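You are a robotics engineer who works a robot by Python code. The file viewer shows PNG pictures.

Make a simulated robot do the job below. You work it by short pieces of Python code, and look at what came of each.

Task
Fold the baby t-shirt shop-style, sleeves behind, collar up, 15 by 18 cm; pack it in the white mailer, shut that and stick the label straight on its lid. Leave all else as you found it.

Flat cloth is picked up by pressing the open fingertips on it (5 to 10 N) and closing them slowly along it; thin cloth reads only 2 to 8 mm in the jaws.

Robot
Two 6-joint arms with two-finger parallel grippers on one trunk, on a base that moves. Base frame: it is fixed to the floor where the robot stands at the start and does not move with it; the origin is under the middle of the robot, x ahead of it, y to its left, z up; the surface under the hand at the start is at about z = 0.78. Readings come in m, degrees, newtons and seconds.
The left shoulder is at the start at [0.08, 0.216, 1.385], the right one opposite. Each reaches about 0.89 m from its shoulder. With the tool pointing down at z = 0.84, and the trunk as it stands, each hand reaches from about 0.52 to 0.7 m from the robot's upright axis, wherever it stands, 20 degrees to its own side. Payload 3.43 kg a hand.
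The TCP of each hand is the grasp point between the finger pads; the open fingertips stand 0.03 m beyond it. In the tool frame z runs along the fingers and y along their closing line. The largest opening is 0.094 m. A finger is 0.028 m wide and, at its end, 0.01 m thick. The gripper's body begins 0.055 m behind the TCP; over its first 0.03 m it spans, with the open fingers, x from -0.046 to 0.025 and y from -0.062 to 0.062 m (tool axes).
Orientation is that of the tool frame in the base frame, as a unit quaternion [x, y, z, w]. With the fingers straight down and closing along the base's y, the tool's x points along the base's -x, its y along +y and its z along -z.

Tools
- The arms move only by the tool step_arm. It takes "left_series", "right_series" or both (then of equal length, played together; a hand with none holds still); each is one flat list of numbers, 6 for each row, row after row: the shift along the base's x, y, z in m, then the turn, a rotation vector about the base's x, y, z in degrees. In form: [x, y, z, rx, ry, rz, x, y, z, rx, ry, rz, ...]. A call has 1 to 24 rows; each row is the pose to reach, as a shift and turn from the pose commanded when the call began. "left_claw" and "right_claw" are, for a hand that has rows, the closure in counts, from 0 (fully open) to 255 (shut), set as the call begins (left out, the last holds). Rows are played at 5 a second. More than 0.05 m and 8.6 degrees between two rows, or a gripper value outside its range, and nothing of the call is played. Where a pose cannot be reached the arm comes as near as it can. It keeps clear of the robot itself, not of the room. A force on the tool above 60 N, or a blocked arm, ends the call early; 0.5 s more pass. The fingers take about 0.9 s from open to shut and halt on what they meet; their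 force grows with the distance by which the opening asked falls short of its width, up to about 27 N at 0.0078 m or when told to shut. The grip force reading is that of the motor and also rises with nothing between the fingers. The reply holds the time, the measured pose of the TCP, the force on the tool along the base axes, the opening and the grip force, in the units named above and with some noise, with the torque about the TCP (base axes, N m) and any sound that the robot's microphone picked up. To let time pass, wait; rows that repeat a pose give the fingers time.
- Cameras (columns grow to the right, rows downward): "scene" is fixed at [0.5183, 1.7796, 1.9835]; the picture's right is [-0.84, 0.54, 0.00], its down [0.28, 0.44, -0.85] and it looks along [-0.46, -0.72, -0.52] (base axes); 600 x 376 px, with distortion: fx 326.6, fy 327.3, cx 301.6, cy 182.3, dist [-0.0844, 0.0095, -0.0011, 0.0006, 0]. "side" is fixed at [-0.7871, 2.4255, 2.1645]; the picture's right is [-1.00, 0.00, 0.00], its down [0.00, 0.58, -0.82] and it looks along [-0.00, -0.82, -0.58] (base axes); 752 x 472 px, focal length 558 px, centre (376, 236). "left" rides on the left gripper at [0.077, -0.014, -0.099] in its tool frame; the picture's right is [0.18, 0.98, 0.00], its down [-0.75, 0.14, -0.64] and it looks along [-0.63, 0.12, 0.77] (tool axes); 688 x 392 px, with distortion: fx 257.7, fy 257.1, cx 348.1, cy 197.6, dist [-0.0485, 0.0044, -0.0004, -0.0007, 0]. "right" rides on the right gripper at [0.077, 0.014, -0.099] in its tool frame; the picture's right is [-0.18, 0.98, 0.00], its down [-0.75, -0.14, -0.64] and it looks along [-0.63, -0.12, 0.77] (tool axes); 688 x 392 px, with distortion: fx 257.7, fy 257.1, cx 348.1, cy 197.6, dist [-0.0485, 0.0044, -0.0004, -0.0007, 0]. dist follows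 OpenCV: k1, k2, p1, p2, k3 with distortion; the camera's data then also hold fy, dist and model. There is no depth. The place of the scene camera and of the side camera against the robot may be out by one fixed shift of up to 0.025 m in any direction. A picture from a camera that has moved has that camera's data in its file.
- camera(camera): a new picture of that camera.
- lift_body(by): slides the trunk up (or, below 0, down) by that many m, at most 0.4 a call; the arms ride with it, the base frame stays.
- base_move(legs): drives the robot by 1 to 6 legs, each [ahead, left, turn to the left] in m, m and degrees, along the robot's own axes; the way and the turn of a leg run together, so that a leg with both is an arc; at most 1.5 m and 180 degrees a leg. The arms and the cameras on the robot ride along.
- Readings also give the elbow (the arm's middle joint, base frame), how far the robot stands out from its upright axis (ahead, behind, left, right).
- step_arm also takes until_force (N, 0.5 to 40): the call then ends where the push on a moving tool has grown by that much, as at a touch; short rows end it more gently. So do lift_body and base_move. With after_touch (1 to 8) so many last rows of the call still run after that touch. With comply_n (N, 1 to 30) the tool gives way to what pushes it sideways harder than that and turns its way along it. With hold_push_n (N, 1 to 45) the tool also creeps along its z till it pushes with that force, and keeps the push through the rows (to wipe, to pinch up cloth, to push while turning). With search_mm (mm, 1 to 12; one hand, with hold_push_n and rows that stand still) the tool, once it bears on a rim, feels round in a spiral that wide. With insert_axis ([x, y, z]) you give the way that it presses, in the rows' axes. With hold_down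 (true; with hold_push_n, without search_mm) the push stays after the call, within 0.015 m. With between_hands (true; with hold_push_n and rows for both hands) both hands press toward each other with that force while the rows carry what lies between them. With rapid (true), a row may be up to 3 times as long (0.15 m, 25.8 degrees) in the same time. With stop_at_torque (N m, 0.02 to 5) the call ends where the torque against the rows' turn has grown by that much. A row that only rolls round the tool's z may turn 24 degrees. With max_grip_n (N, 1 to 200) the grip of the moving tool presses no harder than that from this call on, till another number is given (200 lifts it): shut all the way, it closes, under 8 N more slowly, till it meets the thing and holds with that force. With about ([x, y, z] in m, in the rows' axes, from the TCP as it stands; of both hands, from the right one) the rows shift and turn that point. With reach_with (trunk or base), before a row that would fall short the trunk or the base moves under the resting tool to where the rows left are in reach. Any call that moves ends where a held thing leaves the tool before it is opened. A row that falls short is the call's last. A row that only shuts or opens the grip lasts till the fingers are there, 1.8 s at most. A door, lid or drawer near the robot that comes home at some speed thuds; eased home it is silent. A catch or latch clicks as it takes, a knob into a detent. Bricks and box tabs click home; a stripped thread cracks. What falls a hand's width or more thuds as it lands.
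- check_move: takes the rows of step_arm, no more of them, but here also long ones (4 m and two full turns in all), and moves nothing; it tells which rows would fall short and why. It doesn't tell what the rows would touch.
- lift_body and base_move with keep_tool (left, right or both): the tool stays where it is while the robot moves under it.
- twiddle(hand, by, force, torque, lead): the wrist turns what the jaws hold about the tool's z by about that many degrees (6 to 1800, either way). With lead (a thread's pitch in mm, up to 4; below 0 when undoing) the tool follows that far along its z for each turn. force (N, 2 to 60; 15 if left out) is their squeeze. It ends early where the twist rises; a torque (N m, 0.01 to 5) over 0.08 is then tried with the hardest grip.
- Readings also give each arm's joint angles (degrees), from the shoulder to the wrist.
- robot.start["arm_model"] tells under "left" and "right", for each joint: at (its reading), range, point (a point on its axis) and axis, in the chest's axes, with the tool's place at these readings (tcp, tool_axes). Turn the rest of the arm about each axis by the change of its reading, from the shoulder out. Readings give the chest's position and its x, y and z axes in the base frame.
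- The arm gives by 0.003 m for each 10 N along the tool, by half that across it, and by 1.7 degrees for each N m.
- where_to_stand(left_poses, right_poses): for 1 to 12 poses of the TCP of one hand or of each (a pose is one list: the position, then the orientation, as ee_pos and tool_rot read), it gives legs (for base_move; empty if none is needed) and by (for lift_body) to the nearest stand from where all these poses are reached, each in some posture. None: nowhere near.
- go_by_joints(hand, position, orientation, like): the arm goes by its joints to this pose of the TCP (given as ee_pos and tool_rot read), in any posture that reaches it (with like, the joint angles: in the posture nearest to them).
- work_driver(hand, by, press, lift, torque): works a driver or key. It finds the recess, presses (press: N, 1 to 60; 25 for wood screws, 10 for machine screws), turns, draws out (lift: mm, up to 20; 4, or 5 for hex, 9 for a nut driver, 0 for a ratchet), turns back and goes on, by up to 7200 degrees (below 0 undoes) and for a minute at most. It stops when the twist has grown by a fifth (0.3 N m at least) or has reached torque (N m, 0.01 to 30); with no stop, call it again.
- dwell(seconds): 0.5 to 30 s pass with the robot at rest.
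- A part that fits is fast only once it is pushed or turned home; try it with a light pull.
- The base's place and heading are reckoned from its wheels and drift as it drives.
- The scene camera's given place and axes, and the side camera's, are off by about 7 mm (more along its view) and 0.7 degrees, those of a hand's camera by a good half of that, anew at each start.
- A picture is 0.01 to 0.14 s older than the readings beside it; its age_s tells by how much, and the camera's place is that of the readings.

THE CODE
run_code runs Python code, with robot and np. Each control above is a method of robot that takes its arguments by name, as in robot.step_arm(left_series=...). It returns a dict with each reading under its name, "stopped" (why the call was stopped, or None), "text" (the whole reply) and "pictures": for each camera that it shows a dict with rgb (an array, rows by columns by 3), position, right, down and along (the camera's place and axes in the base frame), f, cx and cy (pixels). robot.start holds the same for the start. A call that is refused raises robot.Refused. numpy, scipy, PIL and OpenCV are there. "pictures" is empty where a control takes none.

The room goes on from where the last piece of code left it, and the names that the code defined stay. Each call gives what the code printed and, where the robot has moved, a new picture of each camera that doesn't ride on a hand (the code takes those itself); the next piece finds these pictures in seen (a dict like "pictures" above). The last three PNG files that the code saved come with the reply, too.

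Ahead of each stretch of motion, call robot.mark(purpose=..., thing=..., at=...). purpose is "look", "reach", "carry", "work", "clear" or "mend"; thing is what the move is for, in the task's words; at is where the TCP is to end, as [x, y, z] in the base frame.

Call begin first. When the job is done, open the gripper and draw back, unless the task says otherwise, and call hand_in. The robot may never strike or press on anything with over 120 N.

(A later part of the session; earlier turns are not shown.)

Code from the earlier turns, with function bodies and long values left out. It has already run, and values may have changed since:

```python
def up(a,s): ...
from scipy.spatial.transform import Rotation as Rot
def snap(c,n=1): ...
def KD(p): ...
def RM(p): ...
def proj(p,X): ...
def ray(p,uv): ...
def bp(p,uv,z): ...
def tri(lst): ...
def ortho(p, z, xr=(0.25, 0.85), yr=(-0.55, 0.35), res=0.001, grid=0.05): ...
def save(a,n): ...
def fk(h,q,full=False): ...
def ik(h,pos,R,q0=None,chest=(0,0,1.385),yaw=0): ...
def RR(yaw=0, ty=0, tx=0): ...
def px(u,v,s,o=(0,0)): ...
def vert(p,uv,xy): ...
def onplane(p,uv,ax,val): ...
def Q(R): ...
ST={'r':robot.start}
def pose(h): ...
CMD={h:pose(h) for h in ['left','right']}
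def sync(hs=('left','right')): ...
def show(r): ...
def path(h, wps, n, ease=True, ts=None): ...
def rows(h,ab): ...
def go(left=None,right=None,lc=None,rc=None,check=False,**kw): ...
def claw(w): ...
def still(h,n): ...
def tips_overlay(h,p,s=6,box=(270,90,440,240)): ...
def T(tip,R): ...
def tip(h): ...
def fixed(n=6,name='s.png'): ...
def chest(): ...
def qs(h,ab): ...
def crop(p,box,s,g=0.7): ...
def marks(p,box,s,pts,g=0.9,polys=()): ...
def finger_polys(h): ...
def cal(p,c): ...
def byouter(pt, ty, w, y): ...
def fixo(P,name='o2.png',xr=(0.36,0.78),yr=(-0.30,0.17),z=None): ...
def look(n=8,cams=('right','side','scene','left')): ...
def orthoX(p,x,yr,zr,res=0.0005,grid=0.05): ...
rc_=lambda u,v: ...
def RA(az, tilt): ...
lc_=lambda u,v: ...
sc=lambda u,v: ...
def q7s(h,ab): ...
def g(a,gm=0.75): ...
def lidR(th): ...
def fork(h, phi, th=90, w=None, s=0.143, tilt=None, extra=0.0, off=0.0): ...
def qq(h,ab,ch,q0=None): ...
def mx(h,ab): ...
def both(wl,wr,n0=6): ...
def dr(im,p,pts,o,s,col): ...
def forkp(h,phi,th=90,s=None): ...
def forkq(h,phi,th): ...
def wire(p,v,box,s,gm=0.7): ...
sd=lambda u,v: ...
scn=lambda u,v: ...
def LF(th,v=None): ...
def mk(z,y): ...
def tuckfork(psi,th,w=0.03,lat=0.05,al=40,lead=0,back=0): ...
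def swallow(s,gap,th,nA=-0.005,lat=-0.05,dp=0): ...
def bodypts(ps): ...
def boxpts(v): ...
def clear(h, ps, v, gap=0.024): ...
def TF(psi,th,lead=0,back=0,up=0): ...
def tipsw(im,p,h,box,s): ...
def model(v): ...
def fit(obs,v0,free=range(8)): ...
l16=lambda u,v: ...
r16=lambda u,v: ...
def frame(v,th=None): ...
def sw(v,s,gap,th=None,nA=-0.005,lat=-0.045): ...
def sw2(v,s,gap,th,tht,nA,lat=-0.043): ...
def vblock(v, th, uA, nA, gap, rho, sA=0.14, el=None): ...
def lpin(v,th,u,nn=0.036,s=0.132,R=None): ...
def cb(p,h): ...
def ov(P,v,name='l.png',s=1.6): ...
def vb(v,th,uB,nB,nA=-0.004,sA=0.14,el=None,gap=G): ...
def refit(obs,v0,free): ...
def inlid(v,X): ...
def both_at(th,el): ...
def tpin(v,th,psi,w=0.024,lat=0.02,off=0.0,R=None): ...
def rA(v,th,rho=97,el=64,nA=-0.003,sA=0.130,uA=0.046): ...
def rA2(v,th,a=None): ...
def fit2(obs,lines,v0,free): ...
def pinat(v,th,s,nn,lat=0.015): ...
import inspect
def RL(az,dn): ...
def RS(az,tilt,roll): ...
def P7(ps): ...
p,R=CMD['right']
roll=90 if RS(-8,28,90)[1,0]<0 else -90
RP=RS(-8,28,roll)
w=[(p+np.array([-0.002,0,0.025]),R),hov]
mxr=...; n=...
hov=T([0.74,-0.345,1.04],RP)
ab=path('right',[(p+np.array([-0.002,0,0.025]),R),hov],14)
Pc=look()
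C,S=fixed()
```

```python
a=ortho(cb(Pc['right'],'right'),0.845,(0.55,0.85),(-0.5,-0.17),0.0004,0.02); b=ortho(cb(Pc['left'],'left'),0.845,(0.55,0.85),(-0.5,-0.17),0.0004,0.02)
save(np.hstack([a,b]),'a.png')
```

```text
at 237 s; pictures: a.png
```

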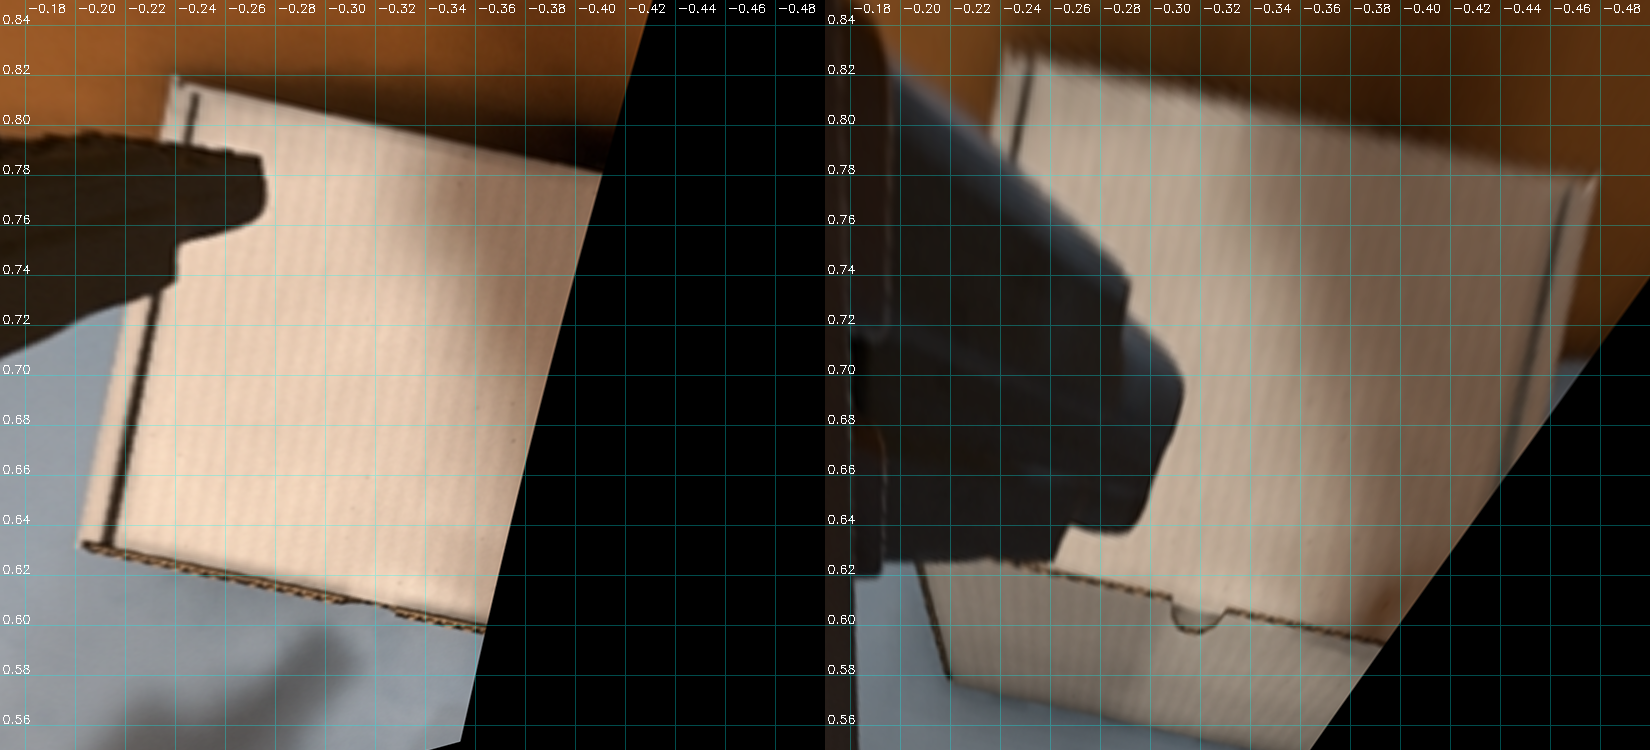

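```python
S0=robot.start['pictures']; print(S0.keys())
a=crop(S0['side'],(150,160,480,370),2.8,0.9); b=crop(S,(150,160,480,370),2.8,0.9)
c=crop(S0['scene'],(170,170,400,310),4,0.9); d=crop(C,(170,170,400,310),4,0.9)
w=min(a.shape[1],c.shape[1])
save(np.vstack([np.hstack([a[:,:w],b[:,:w]]),np.hstack([c[:,:w],d[:,:w]])]),'a.png')
print(bp(cal(S,'side'),[(244,279),(270,312),(305,340),(345,325),(401,288)],0.003).round(3))
```

```text
dict_keys(['scene', 'right', 'left', 'side'])
[[ 0.014 -0.162  0.003]
 [-0.187  0.127  0.003]
 [-0.405  0.343  0.003]
 [-0.613  0.232  0.003]
 [-0.932 -0.075  0.003]]
at 237 s; pictures: a.png
```

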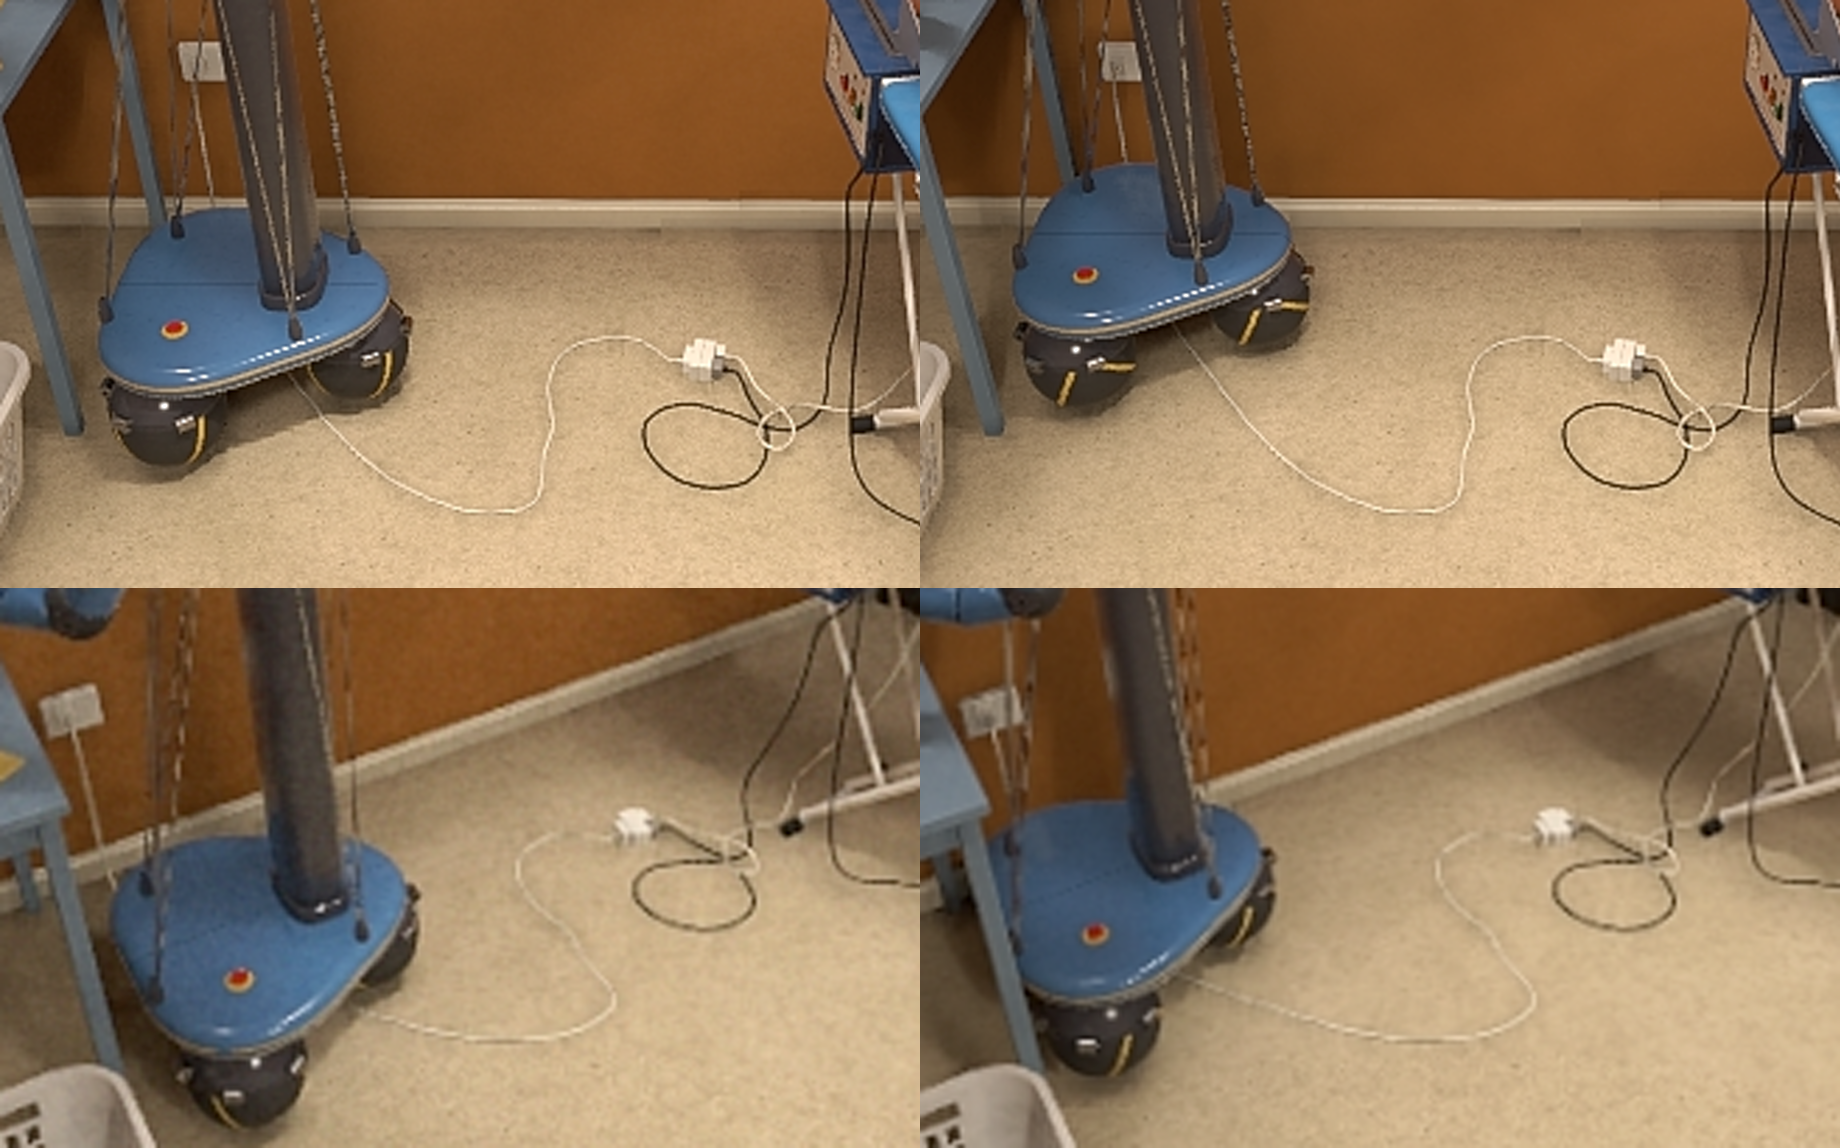

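```python
robot.mark(purpose='reach',thing='label',at=[0.318,-0.310,0.856])
r=robot.base_move(legs=[[-0.23,-0.02,0]]); show(r); sync(); print(r['text'][-330:])
Pb=look(); C,S=fixed()
```

```text
t 239.7 stopped: None chest [-0.1805, -0.1907, 1.4048]
  left [ 0.3053 -0.2725  0.937 ] z-axis [ 0.621 -0.579 -0.528] y-axis [-0.382  0.365 -0.849] F [-1.9, 0.2, 1.9] w 0.0 g 13.6 q [-32.9, -4.0, 0.0, 101.4, 13.5, -40.6, 73.9]
  right [ 0.4864 -0.3633  1.0677] z-axis [ 0.466 -0.064 -0.882] y-axis [-0.875  0.116 -0.47 ] F [0.2, 0.1, 0.0] w 0.0598 g 0.0 q [-6.4, 29.0, 0.0, 94.1, -6.8, -95.9, -78.1]
.4, 29.0, 0.0, 94.1, -6.8, -95.9, -78.1]
right_elbow: [0.108, -0.382, 1.106]
trunk travel left (down, up): [-0.736, 0.104]
robot x, y, heading: [-0.1799, -0.1878, 0.3]
stands out: [0.72, 0.36, 0.33, 0.33]
chest position: [-0.1805, -0.1907, 1.4048]
chest axes: [[1.0, 0.0027, 0.001], [-0.0027, 1.0, 0.0001], [-0.001, -0.0001, 1.0]]
at 240 s; pictures: scene, side, l.png, s.png
```

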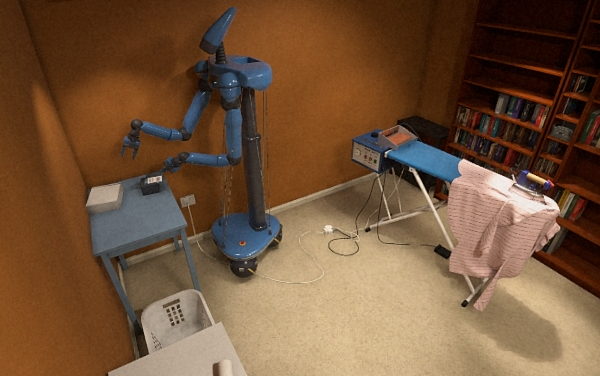

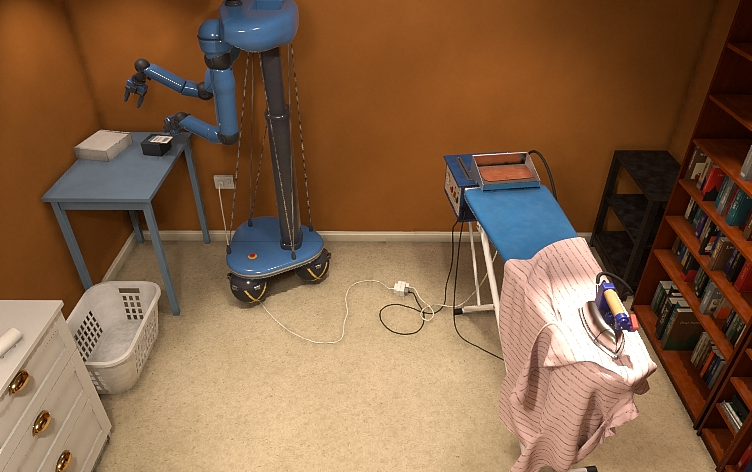

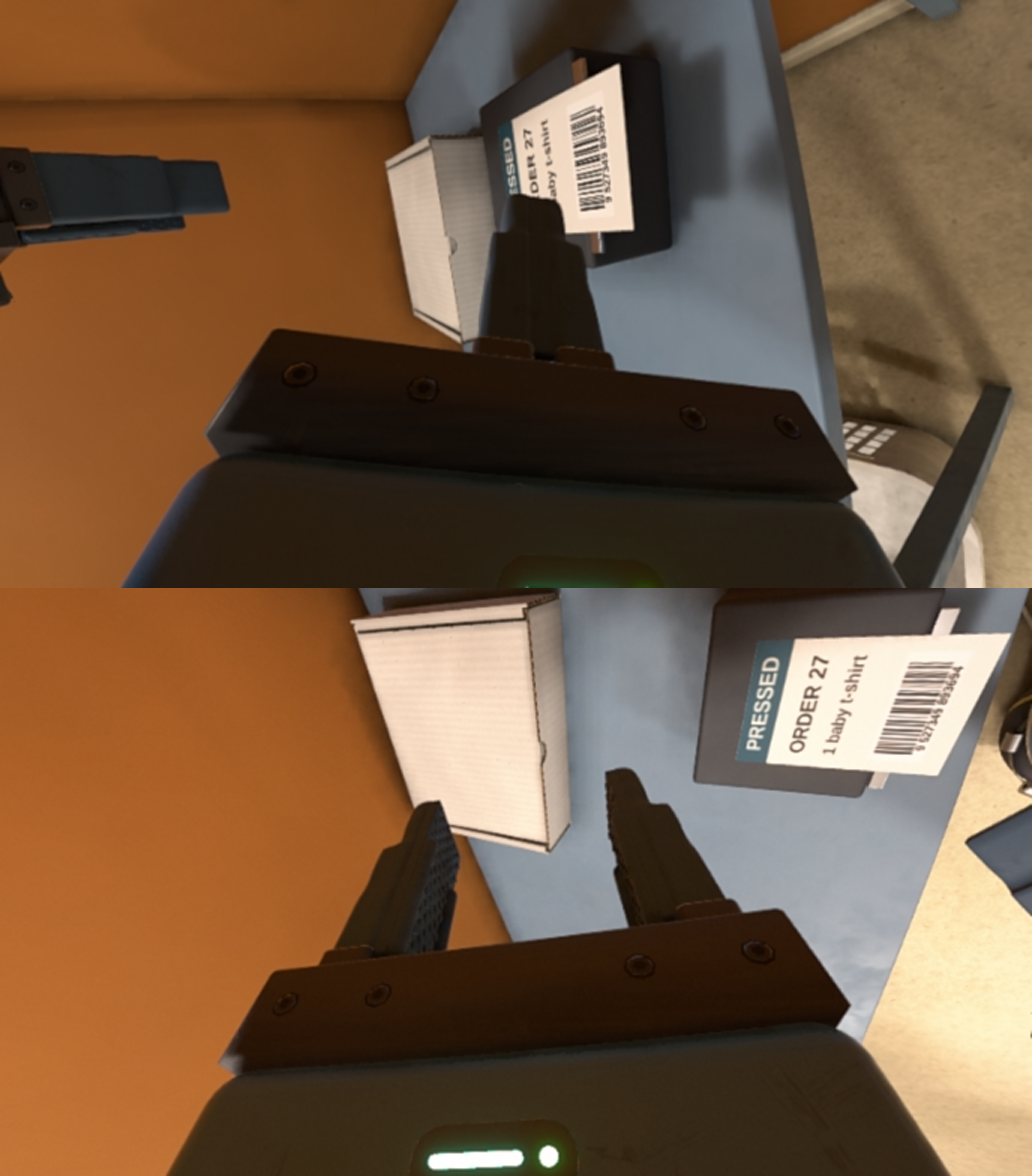

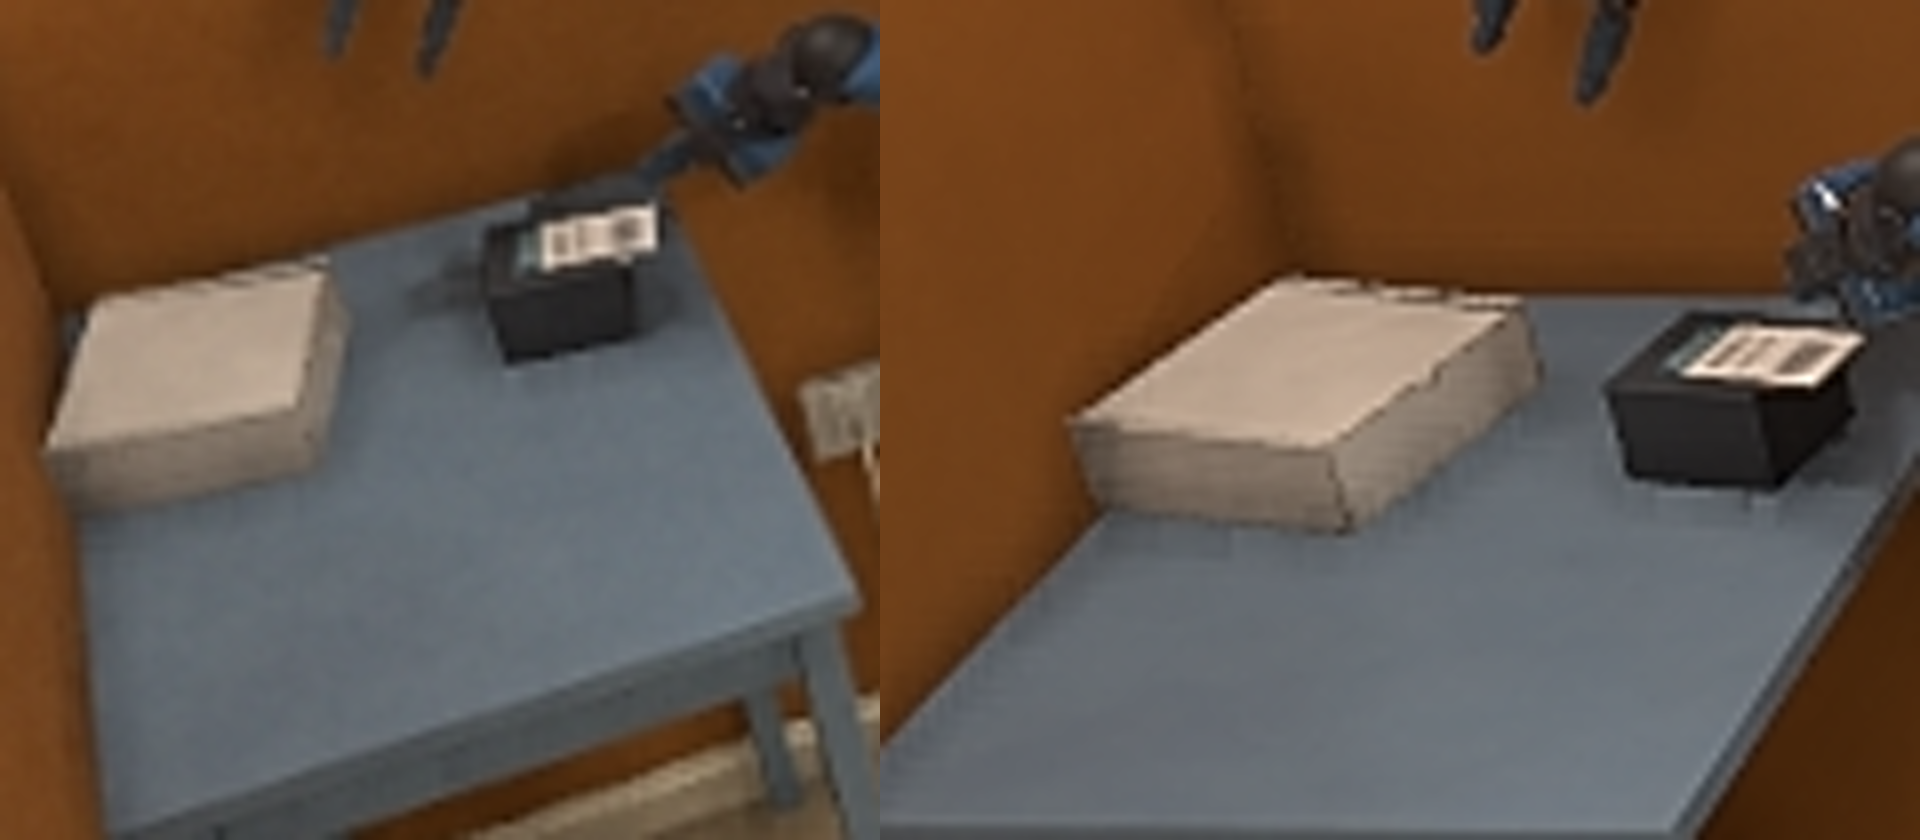

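```python
pl_c=cb(Pb['left'],'left'); pr_c=cb(Pb['right'],'right')
def l15(u,v): return ((u+0.5)/1.5-0.5,(v+0.5)/1.5-0.5)
def r15(u,v): return ((u+0.5)/1.5-0.5,(v-588+0.5)/1.5-0.5)
for nm,a,b in [('BR',(620,65),(1010,633)),('BL',(634,230),(937,775)),('barL',(603,251),(882,789)),('barR',(585,58),(961,608)),('hdrR',(512,122),(793,639))]:
    X,e=tri([(pl_c,l15(*a)),(pr_c,r15(*b))]); print(nm,X.round(4),e)
a=ortho(pr_c,0.856,(0.29,0.51),(-0.43,-0.23),0.0003,0.02); b=ortho(pl_c,0.856,(0.29,0.51),(-0.43,-0.23),0.0003,0.02)
save(np.hstack([a,b]),'a.png')
for az in (-9.2,-15,-20):
    c2=chest()+[0,0,-0.1]
    a=T([0.305,-0.314,0.856],RL(az,0)); b=T([0.346,-0.3207,0.856],RL(az,0))
    print(az,qq('left',[a,b],c2,[-50,10,0,70,70,50,30]))
    a=T([0.305,-0.314,0.956],RL(az,0)); b=T([0.346,-0.3207,0.956],RL(az,0))
    print(robot.check_move(left_series=rows('left',[a]))['text'], robot.where_to_stand(left_poses=[P7(a),P7(b)])['text'])
```

```text
BR [ 0.3195 -0.3571  0.855 ] [0.0004, 0.0004]
BL [ 0.3319 -0.2818  0.856 ] [0.0005, 0.0005]
barL [ 0.3572 -0.2744  0.8563] [0.0013, 0.0013]
barR [ 0.3406 -0.3724  0.8542] [0.0006, 0.0006]
hdrR [ 0.4136 -0.3723  0.8571] [0.0001, 0.0001]
-9.2 [(80, 82, 51, 11, 0.0), (74, 80, 46, 13, 0.0)]
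left hand would fall short: row 1 (row 1: joint 6 at its end (1 is at the shoulder); short by 0.012 m and 12.0 degrees; no clear posture reaches the last pose from here; it does with the base -0.071 m ahead and 0.071 to the left; it does with the tool turned by [-2.0, -10.0, -11.0] degrees about the base axes; with reach_with the robot looks for a place from which the rows are in reach) legs: [[0.0, 0.0, -15.0]]
by: 0.0
-15 [(83, 80, 43, 13, 0.0), (78, 77, 38, 15, 0.0)]
left hand would fall short: row 1 (row 1: joint 6 at its end (1 is at the shoulder); short by 0.011 m and 10.0 degrees; another posture of the arm reaches the last pose; with reach_with the robot looks for a place from which the rows are in reach) legs: [[0.0, 0.0, -15.0]]
by: 0.0
-20 [(85, 77, 35, 15, 0.0), (80, 74, 30, 18, 0.0)]
left hand would fall short: row 1 (row 1: joint 6 at its end (1 is at the shoulder); short by 0.01 m and 9.0 degrees; another posture of the arm reaches the last pose; with reach_with the robot looks for a place from which the rows are in reach) legs: [[0.0, 0.0, -15.0]]
by: 0.0
at 240 s; pictures: scene, side, a.png
```

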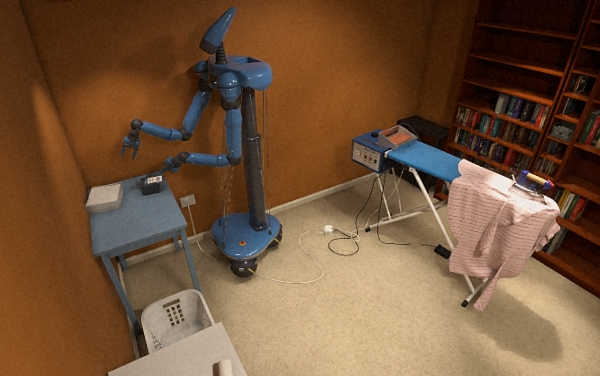

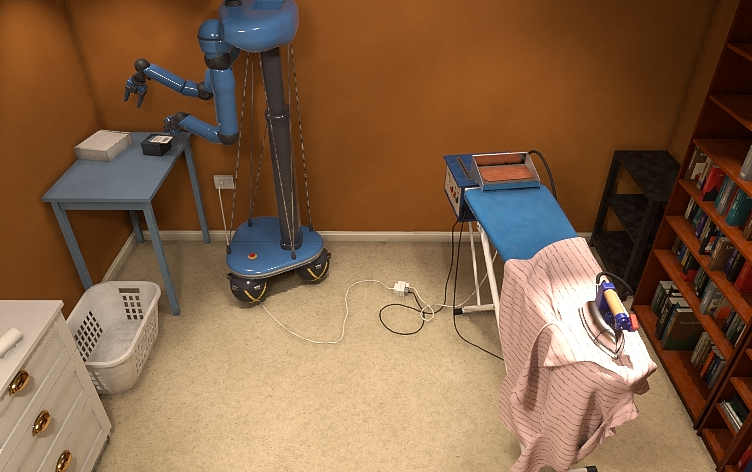

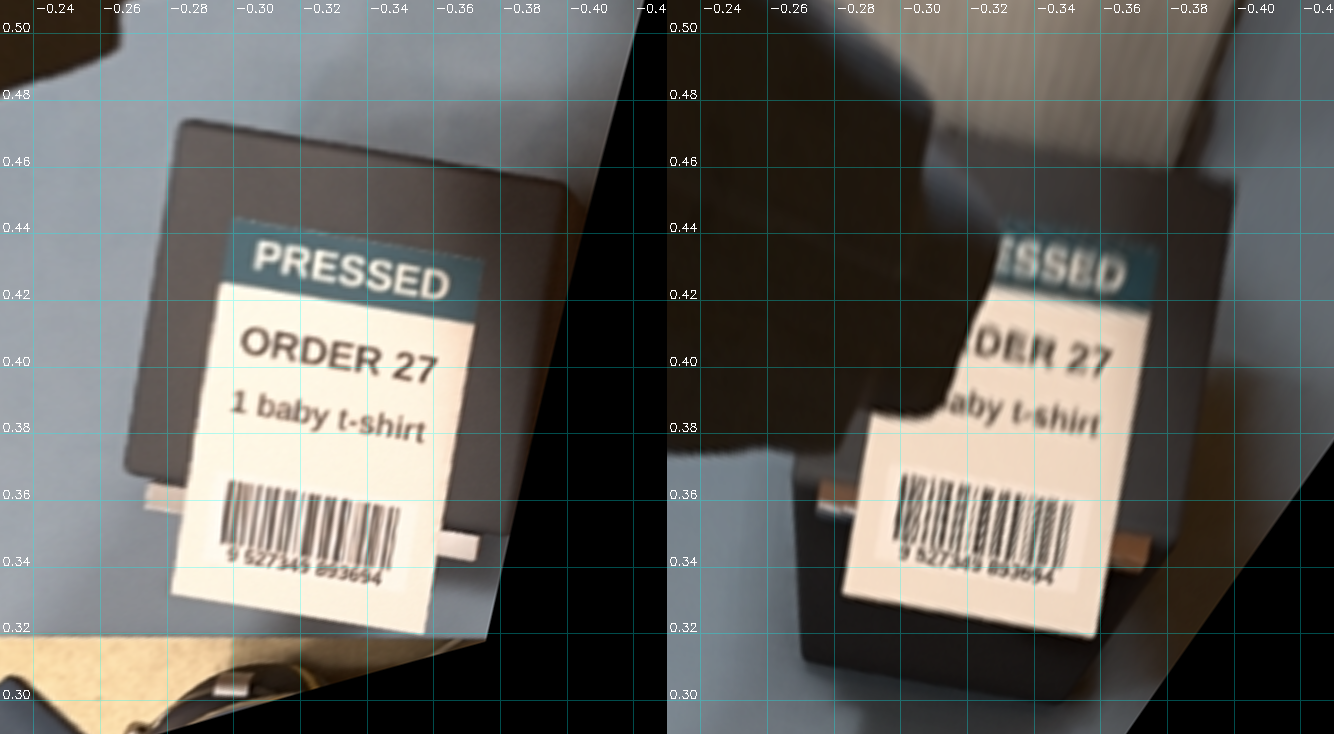

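```python
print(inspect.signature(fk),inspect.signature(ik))
pre=T([0.305,-0.305,0.985],RL(-21,0))
q0=np.array(ST['r']['left_joint angles'],float)
q1,e=ik('left',pre[0],pre[1],np.array([-50,10,0,70,70,50,30.]),chest()); print(q1.round(1),e)
for u in np.linspace(0,1,6):
    o=fk('left',q0+(q1-q0)*u); print(np.round(o[0]+chest(),3),np.round(o[1][:,2],2),np.round(o[1][:,0],2))
print(robot.check_move(left_series=rows('left',[pre]))['text'])
```

```text
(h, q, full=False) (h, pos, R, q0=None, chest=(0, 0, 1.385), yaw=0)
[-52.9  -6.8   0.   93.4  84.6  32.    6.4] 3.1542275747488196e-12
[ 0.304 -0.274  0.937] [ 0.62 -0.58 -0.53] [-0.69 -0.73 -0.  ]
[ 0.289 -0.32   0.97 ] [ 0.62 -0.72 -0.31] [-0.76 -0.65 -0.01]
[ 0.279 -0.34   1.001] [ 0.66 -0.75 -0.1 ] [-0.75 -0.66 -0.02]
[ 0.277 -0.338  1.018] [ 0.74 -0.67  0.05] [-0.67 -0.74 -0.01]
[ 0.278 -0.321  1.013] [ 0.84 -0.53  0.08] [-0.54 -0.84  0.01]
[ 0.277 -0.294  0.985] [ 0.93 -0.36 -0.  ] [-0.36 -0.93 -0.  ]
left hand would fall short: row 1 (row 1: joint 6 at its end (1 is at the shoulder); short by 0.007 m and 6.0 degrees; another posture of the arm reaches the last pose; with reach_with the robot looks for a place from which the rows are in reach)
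at 240 s; pictures: scene, side
```

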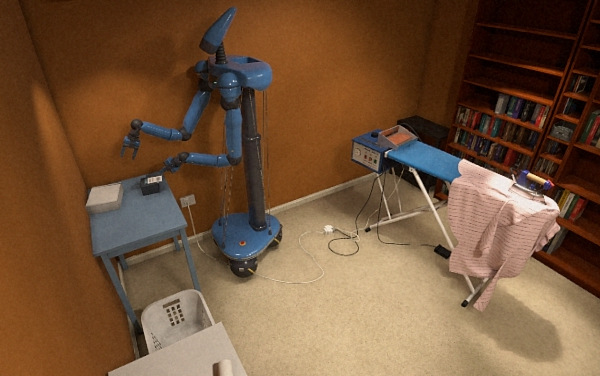

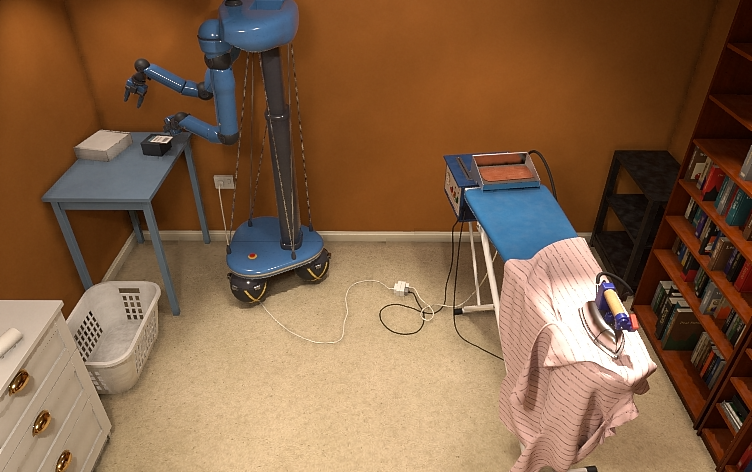

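```python
pre=T([0.300,-0.308,0.945],RL(-19,0))
q1,e=ik('left',pre[0],pre[1],np.array([-50,10,0,70,70,50,30.]),chest()); print(q1.round(1),e)
robot.mark(purpose='reach',thing='label',at=[0.315,-0.313,0.8555])
r=robot.go_by_joints(hand='left',position=P7(pre)[:3],orientation=P7(pre)[3:],like=[float(x) for x in q1]); show(r); sync()
r=robot.lift_body(by=-0.07); show(r); sync()
Pb2=look(); C,S=fixed()
```

```text
[-55.2  -4.6   0.   83.9  75.7  37.5  17.9] 2.6896866985674585e-13
t 242.3 stopped: None chest [-0.1785, -0.1906, 1.4047]
  left [ 0.2727 -0.2979  0.945 ] z-axis [ 0.945 -0.327 -0.002] y-axis [-0.002  0.002 -1.   ] F [-0.4, 0.2, 2.9] w 0.0 g 13.7 q [-55.3, -4.8, 0.0, 84.1, 75.8, 37.4, 17.5]
  right [ 0.488  -0.3632  1.0668] z-axis [ 0.463 -0.067 -0.884] y-axis [-0.876  0.117 -0.468] F [0.0, 0.2, -0.3] w 0.0598 g 0.0 q [-6.4, 29.0, 0.0, 94.1, -6.8, -95.9, -78.1]
t 243.7 stopped: None chest [-0.1786, -0.1906, 1.3353]
  left [ 0.2724 -0.2978  0.8752] z-axis [ 0.945 -0.326  0.001] y-axis [ 0.001  0.001 -1.   ] F [-1.2, 1.7, 1.2] w 0.0 g 13.3 q [-55.3, -4.8, 0.0, 84.0, 75.7, 37.4, 17.8]
  right [ 0.4884 -0.363   0.9973] z-axis [ 0.463 -0.067 -0.884] y-axis [-0.876  0.117 -0.468] F [0.2, 0.0, -0.8] w 0.0598 g 0.0 q [-6.4, 29.0, 0.0, 94.0, -6.8, -95.9, -78.1]
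at 244 s; pictures: scene, side, l.png, s.png
```

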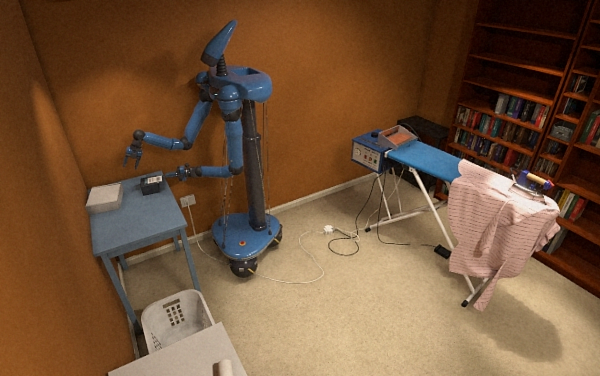

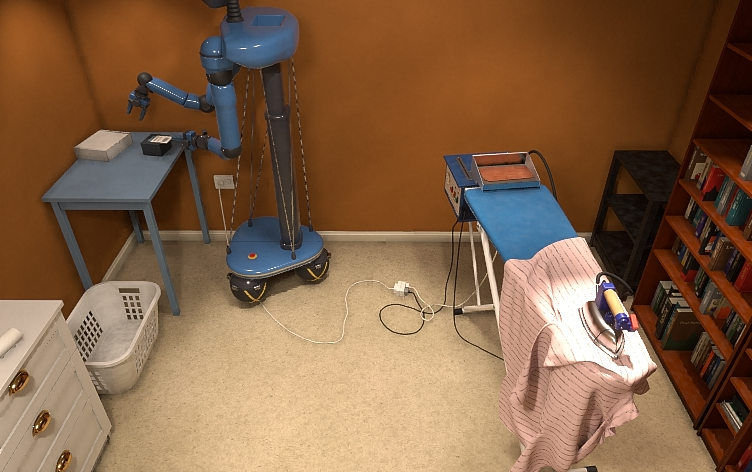

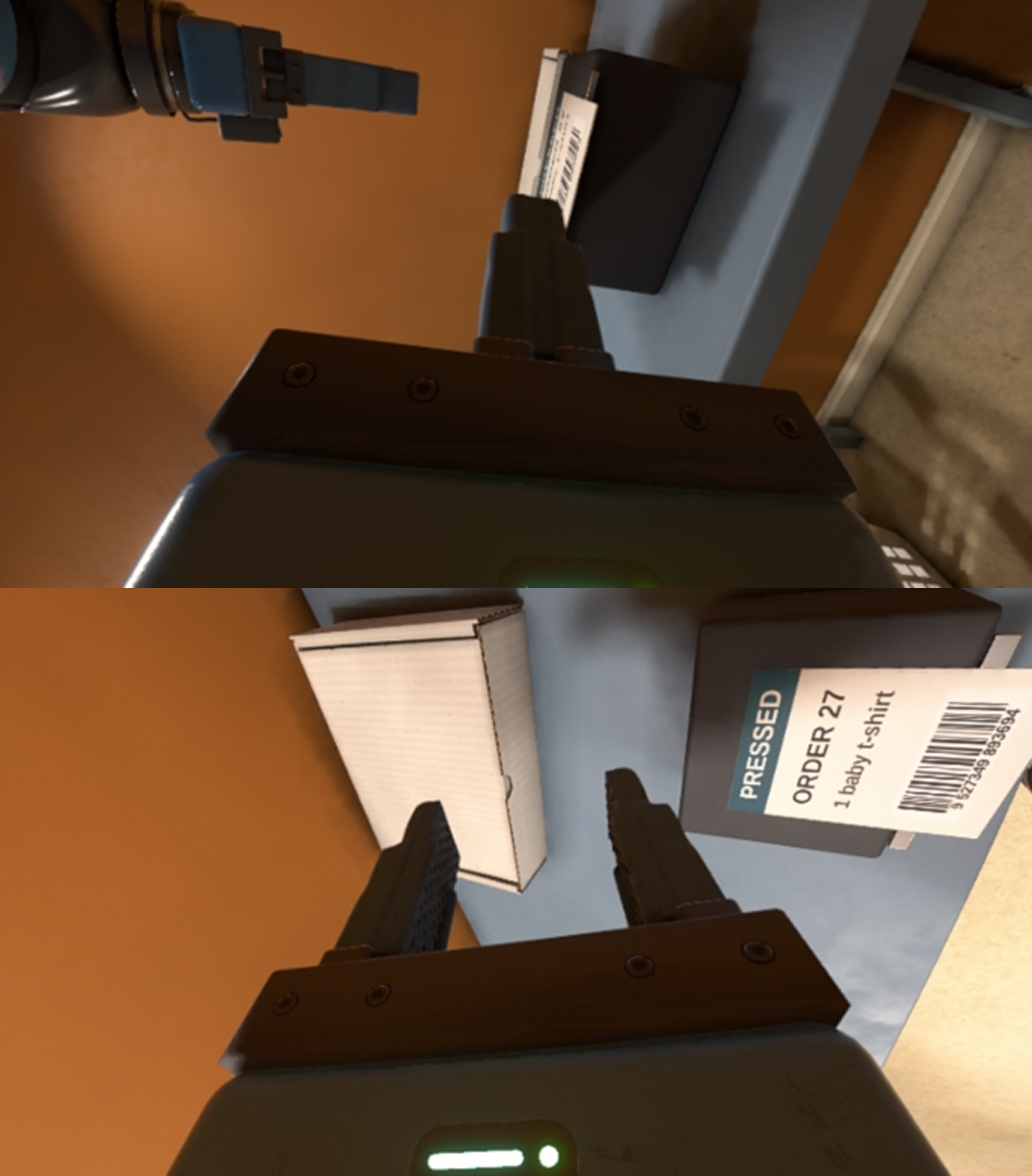

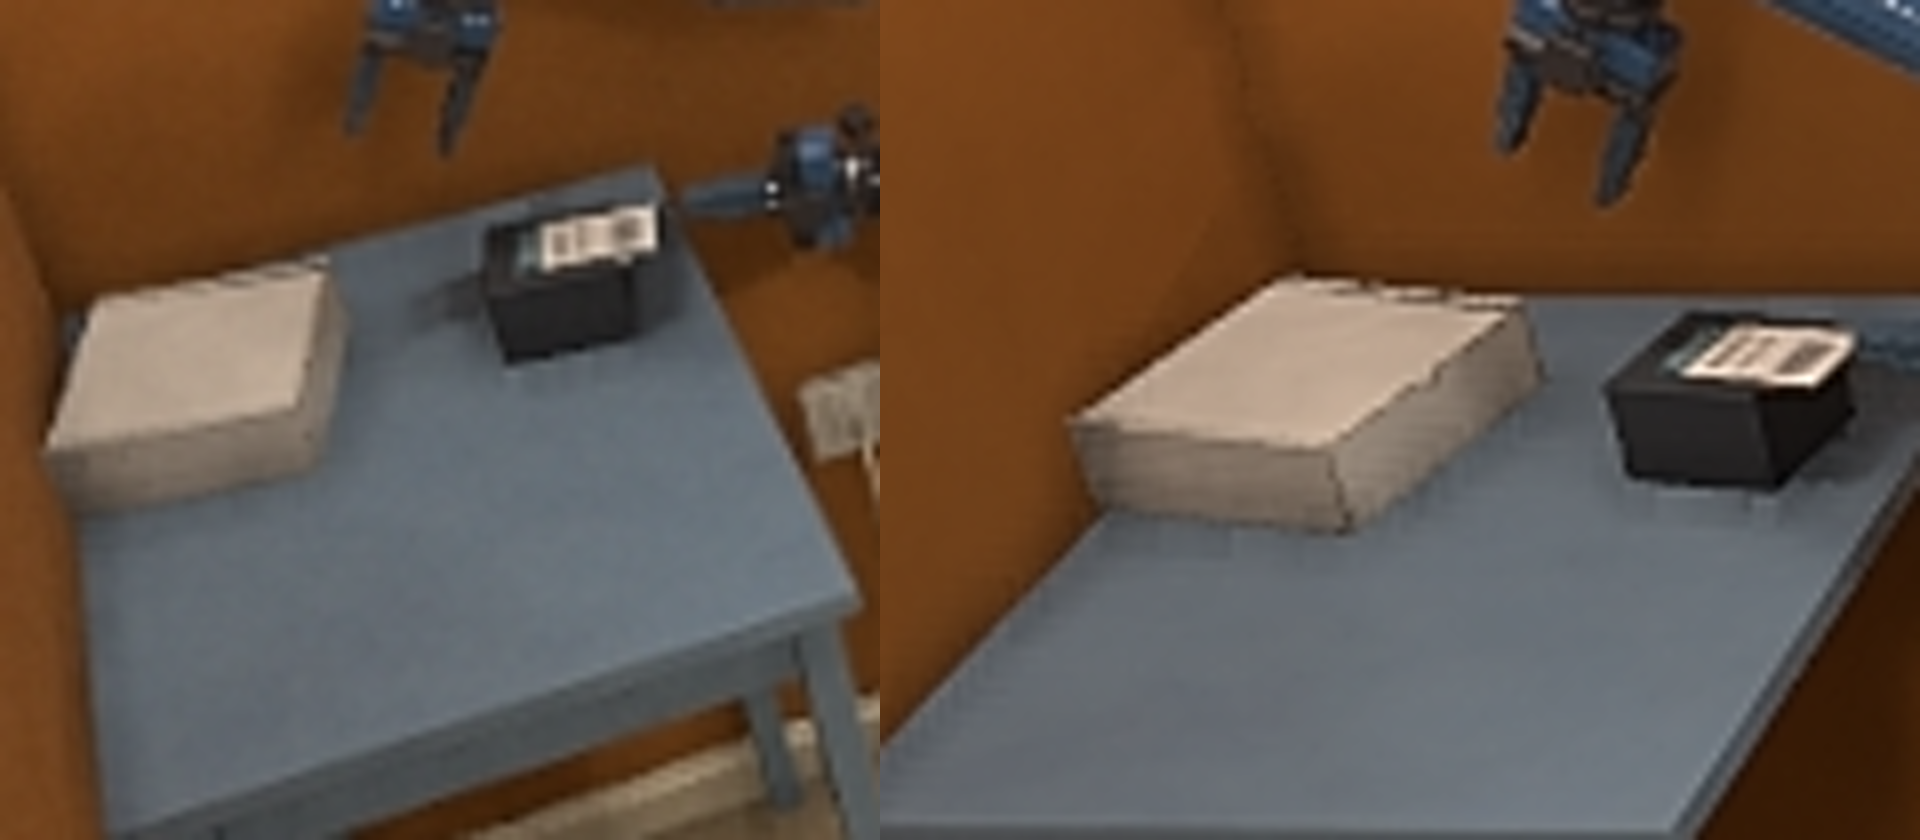

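```python
LE=np.array([0.3257,-0.3195,0.8557]); LYAW=-9.35; u_=np.array([np.cos(np.radians(LYAW)),np.sin(np.radians(LYAW)),0])
X,e=tri([(cb(Pb2['left'],'left'),l15(597,104)),(pr_c,r15(1010,633)),(pl_c,l15(620,65))]); print(X.round(4),e)
for az in (-11,-14,-17,-19):
    w=[T(LE-u_*0.014+[0,0,0.001],RL((az-19)/2,0)),T(LE+u_*0.018,RL(az,0))]
    ab=path('left',w,8,ts=[0.55,1.0]); t=robot.check_move(left_series=rows('left',ab))['text']; print(az,t[:200])
    if t.startswith('every') and az<=-14: break
robot.mark(purpose='reach',thing='label',at=w[-1][0].tolist())
r=go(left=ab,lc=claw(0.024))
Pb3=look(); C,S=fixed()
```

```text
[ 0.3195 -0.3578  0.855 ] [0.0013, 0.0011, 0.0004]
-11 every row is in reach
-14 every row is in reach
t 246.3 stopped: None chest [-0.1785, -0.1907, 1.3353]
  left [ 0.3136 -0.3154  0.8557] z-axis [ 0.97  -0.242  0.004] y-axis [ 0.004  0.001 -1.   ] F [-1.2, 1.3, 1.9] w 0.024 g 0.0 q [-53.8, 4.5, 0.0, 69.7, 71.6, 42.3, 23.9]
  right [ 0.4884 -0.3631  0.9968] z-axis [ 0.463 -0.067 -0.884] y-axis [-0.876  0.117 -0.468] F [0.2, -0.1, -0.7] w 0.0598 g 0.1 q [-6.4, 29.0, 0.0, 94.0, -6.8, -95.8, -78.1]
  > left joints allow a turn about the tool's z of: [190.0, -150.0]
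at 246 s; pictures: scene, side, l.png, s.png
```

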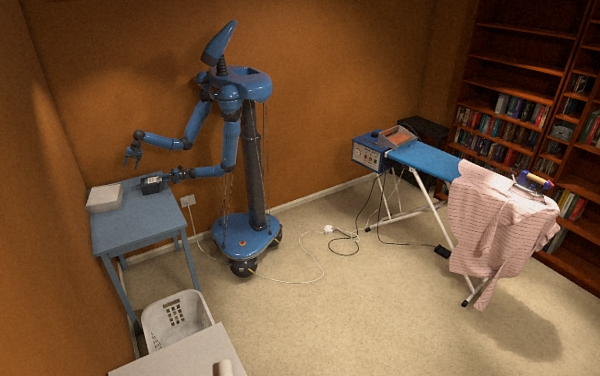

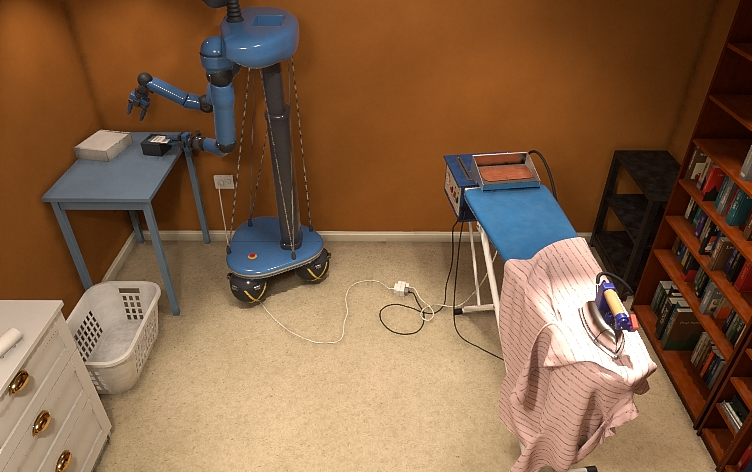

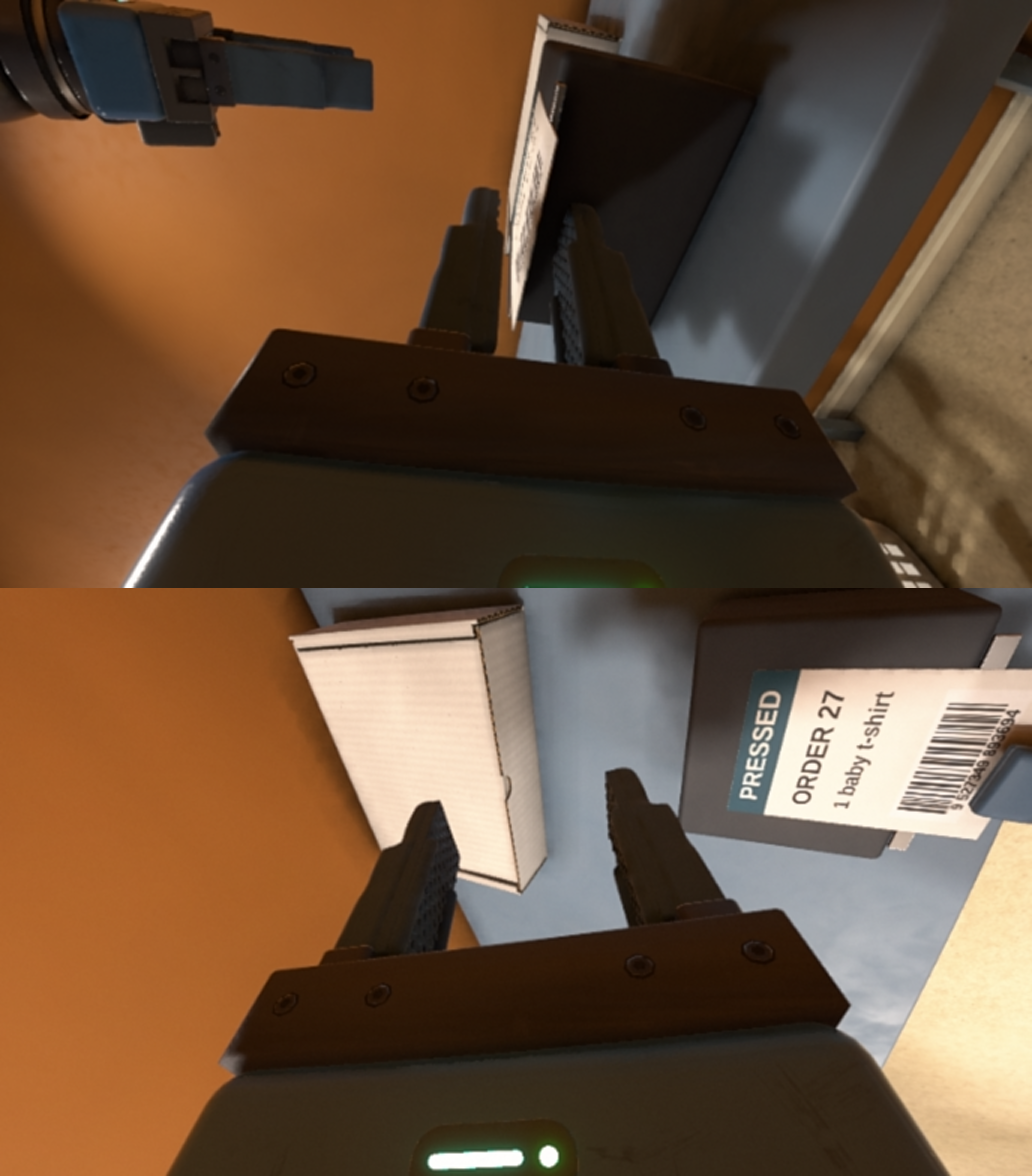

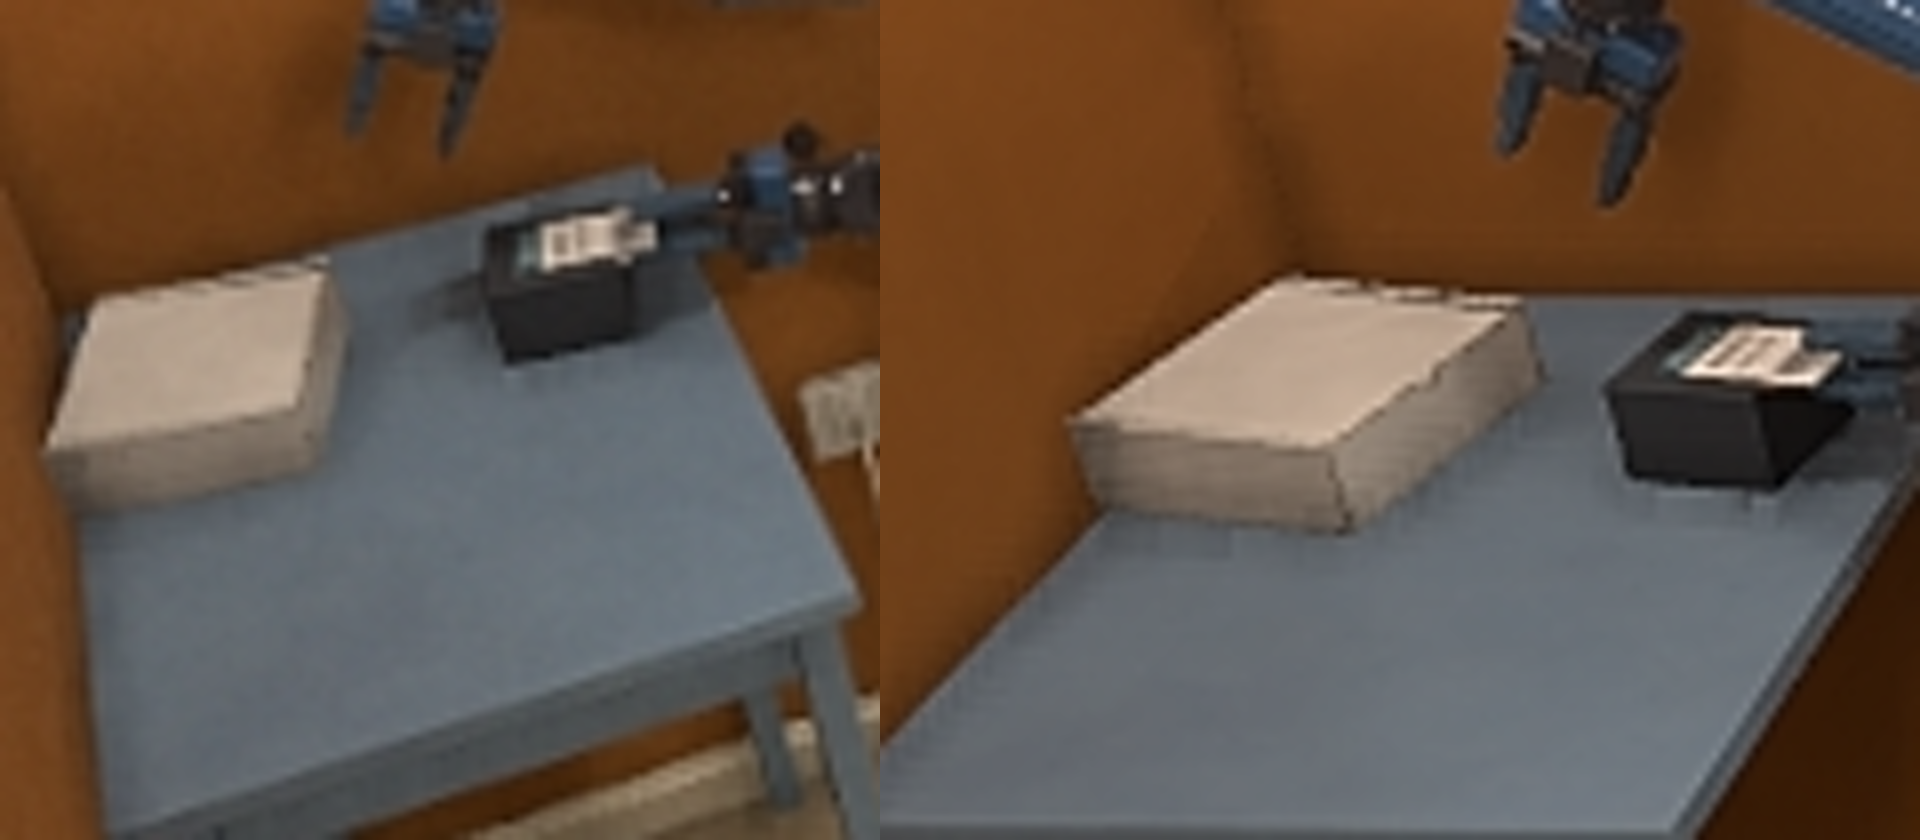

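```python
q=cb(Pb3['left'],'left')
print(onplane(q,l15(556,137),0,0.3195).round(4),onplane(q,l15(513,328),0,0.3319).round(4), tip('left'))
V11=np.array([0.7925,-0.356,-11.7,0,89,89,90,0]); 
b=(250,30,450,260); save(tipsw(crop(q,b,5,0.7),q,'left',b,5),'a.png')
```

```text
[ 0.3195 -0.3597  0.8552] [ 0.3319 -0.2857  0.8556] [ 0.3427 -0.3227  0.8558]
at 246 s; pictures: a.png
```

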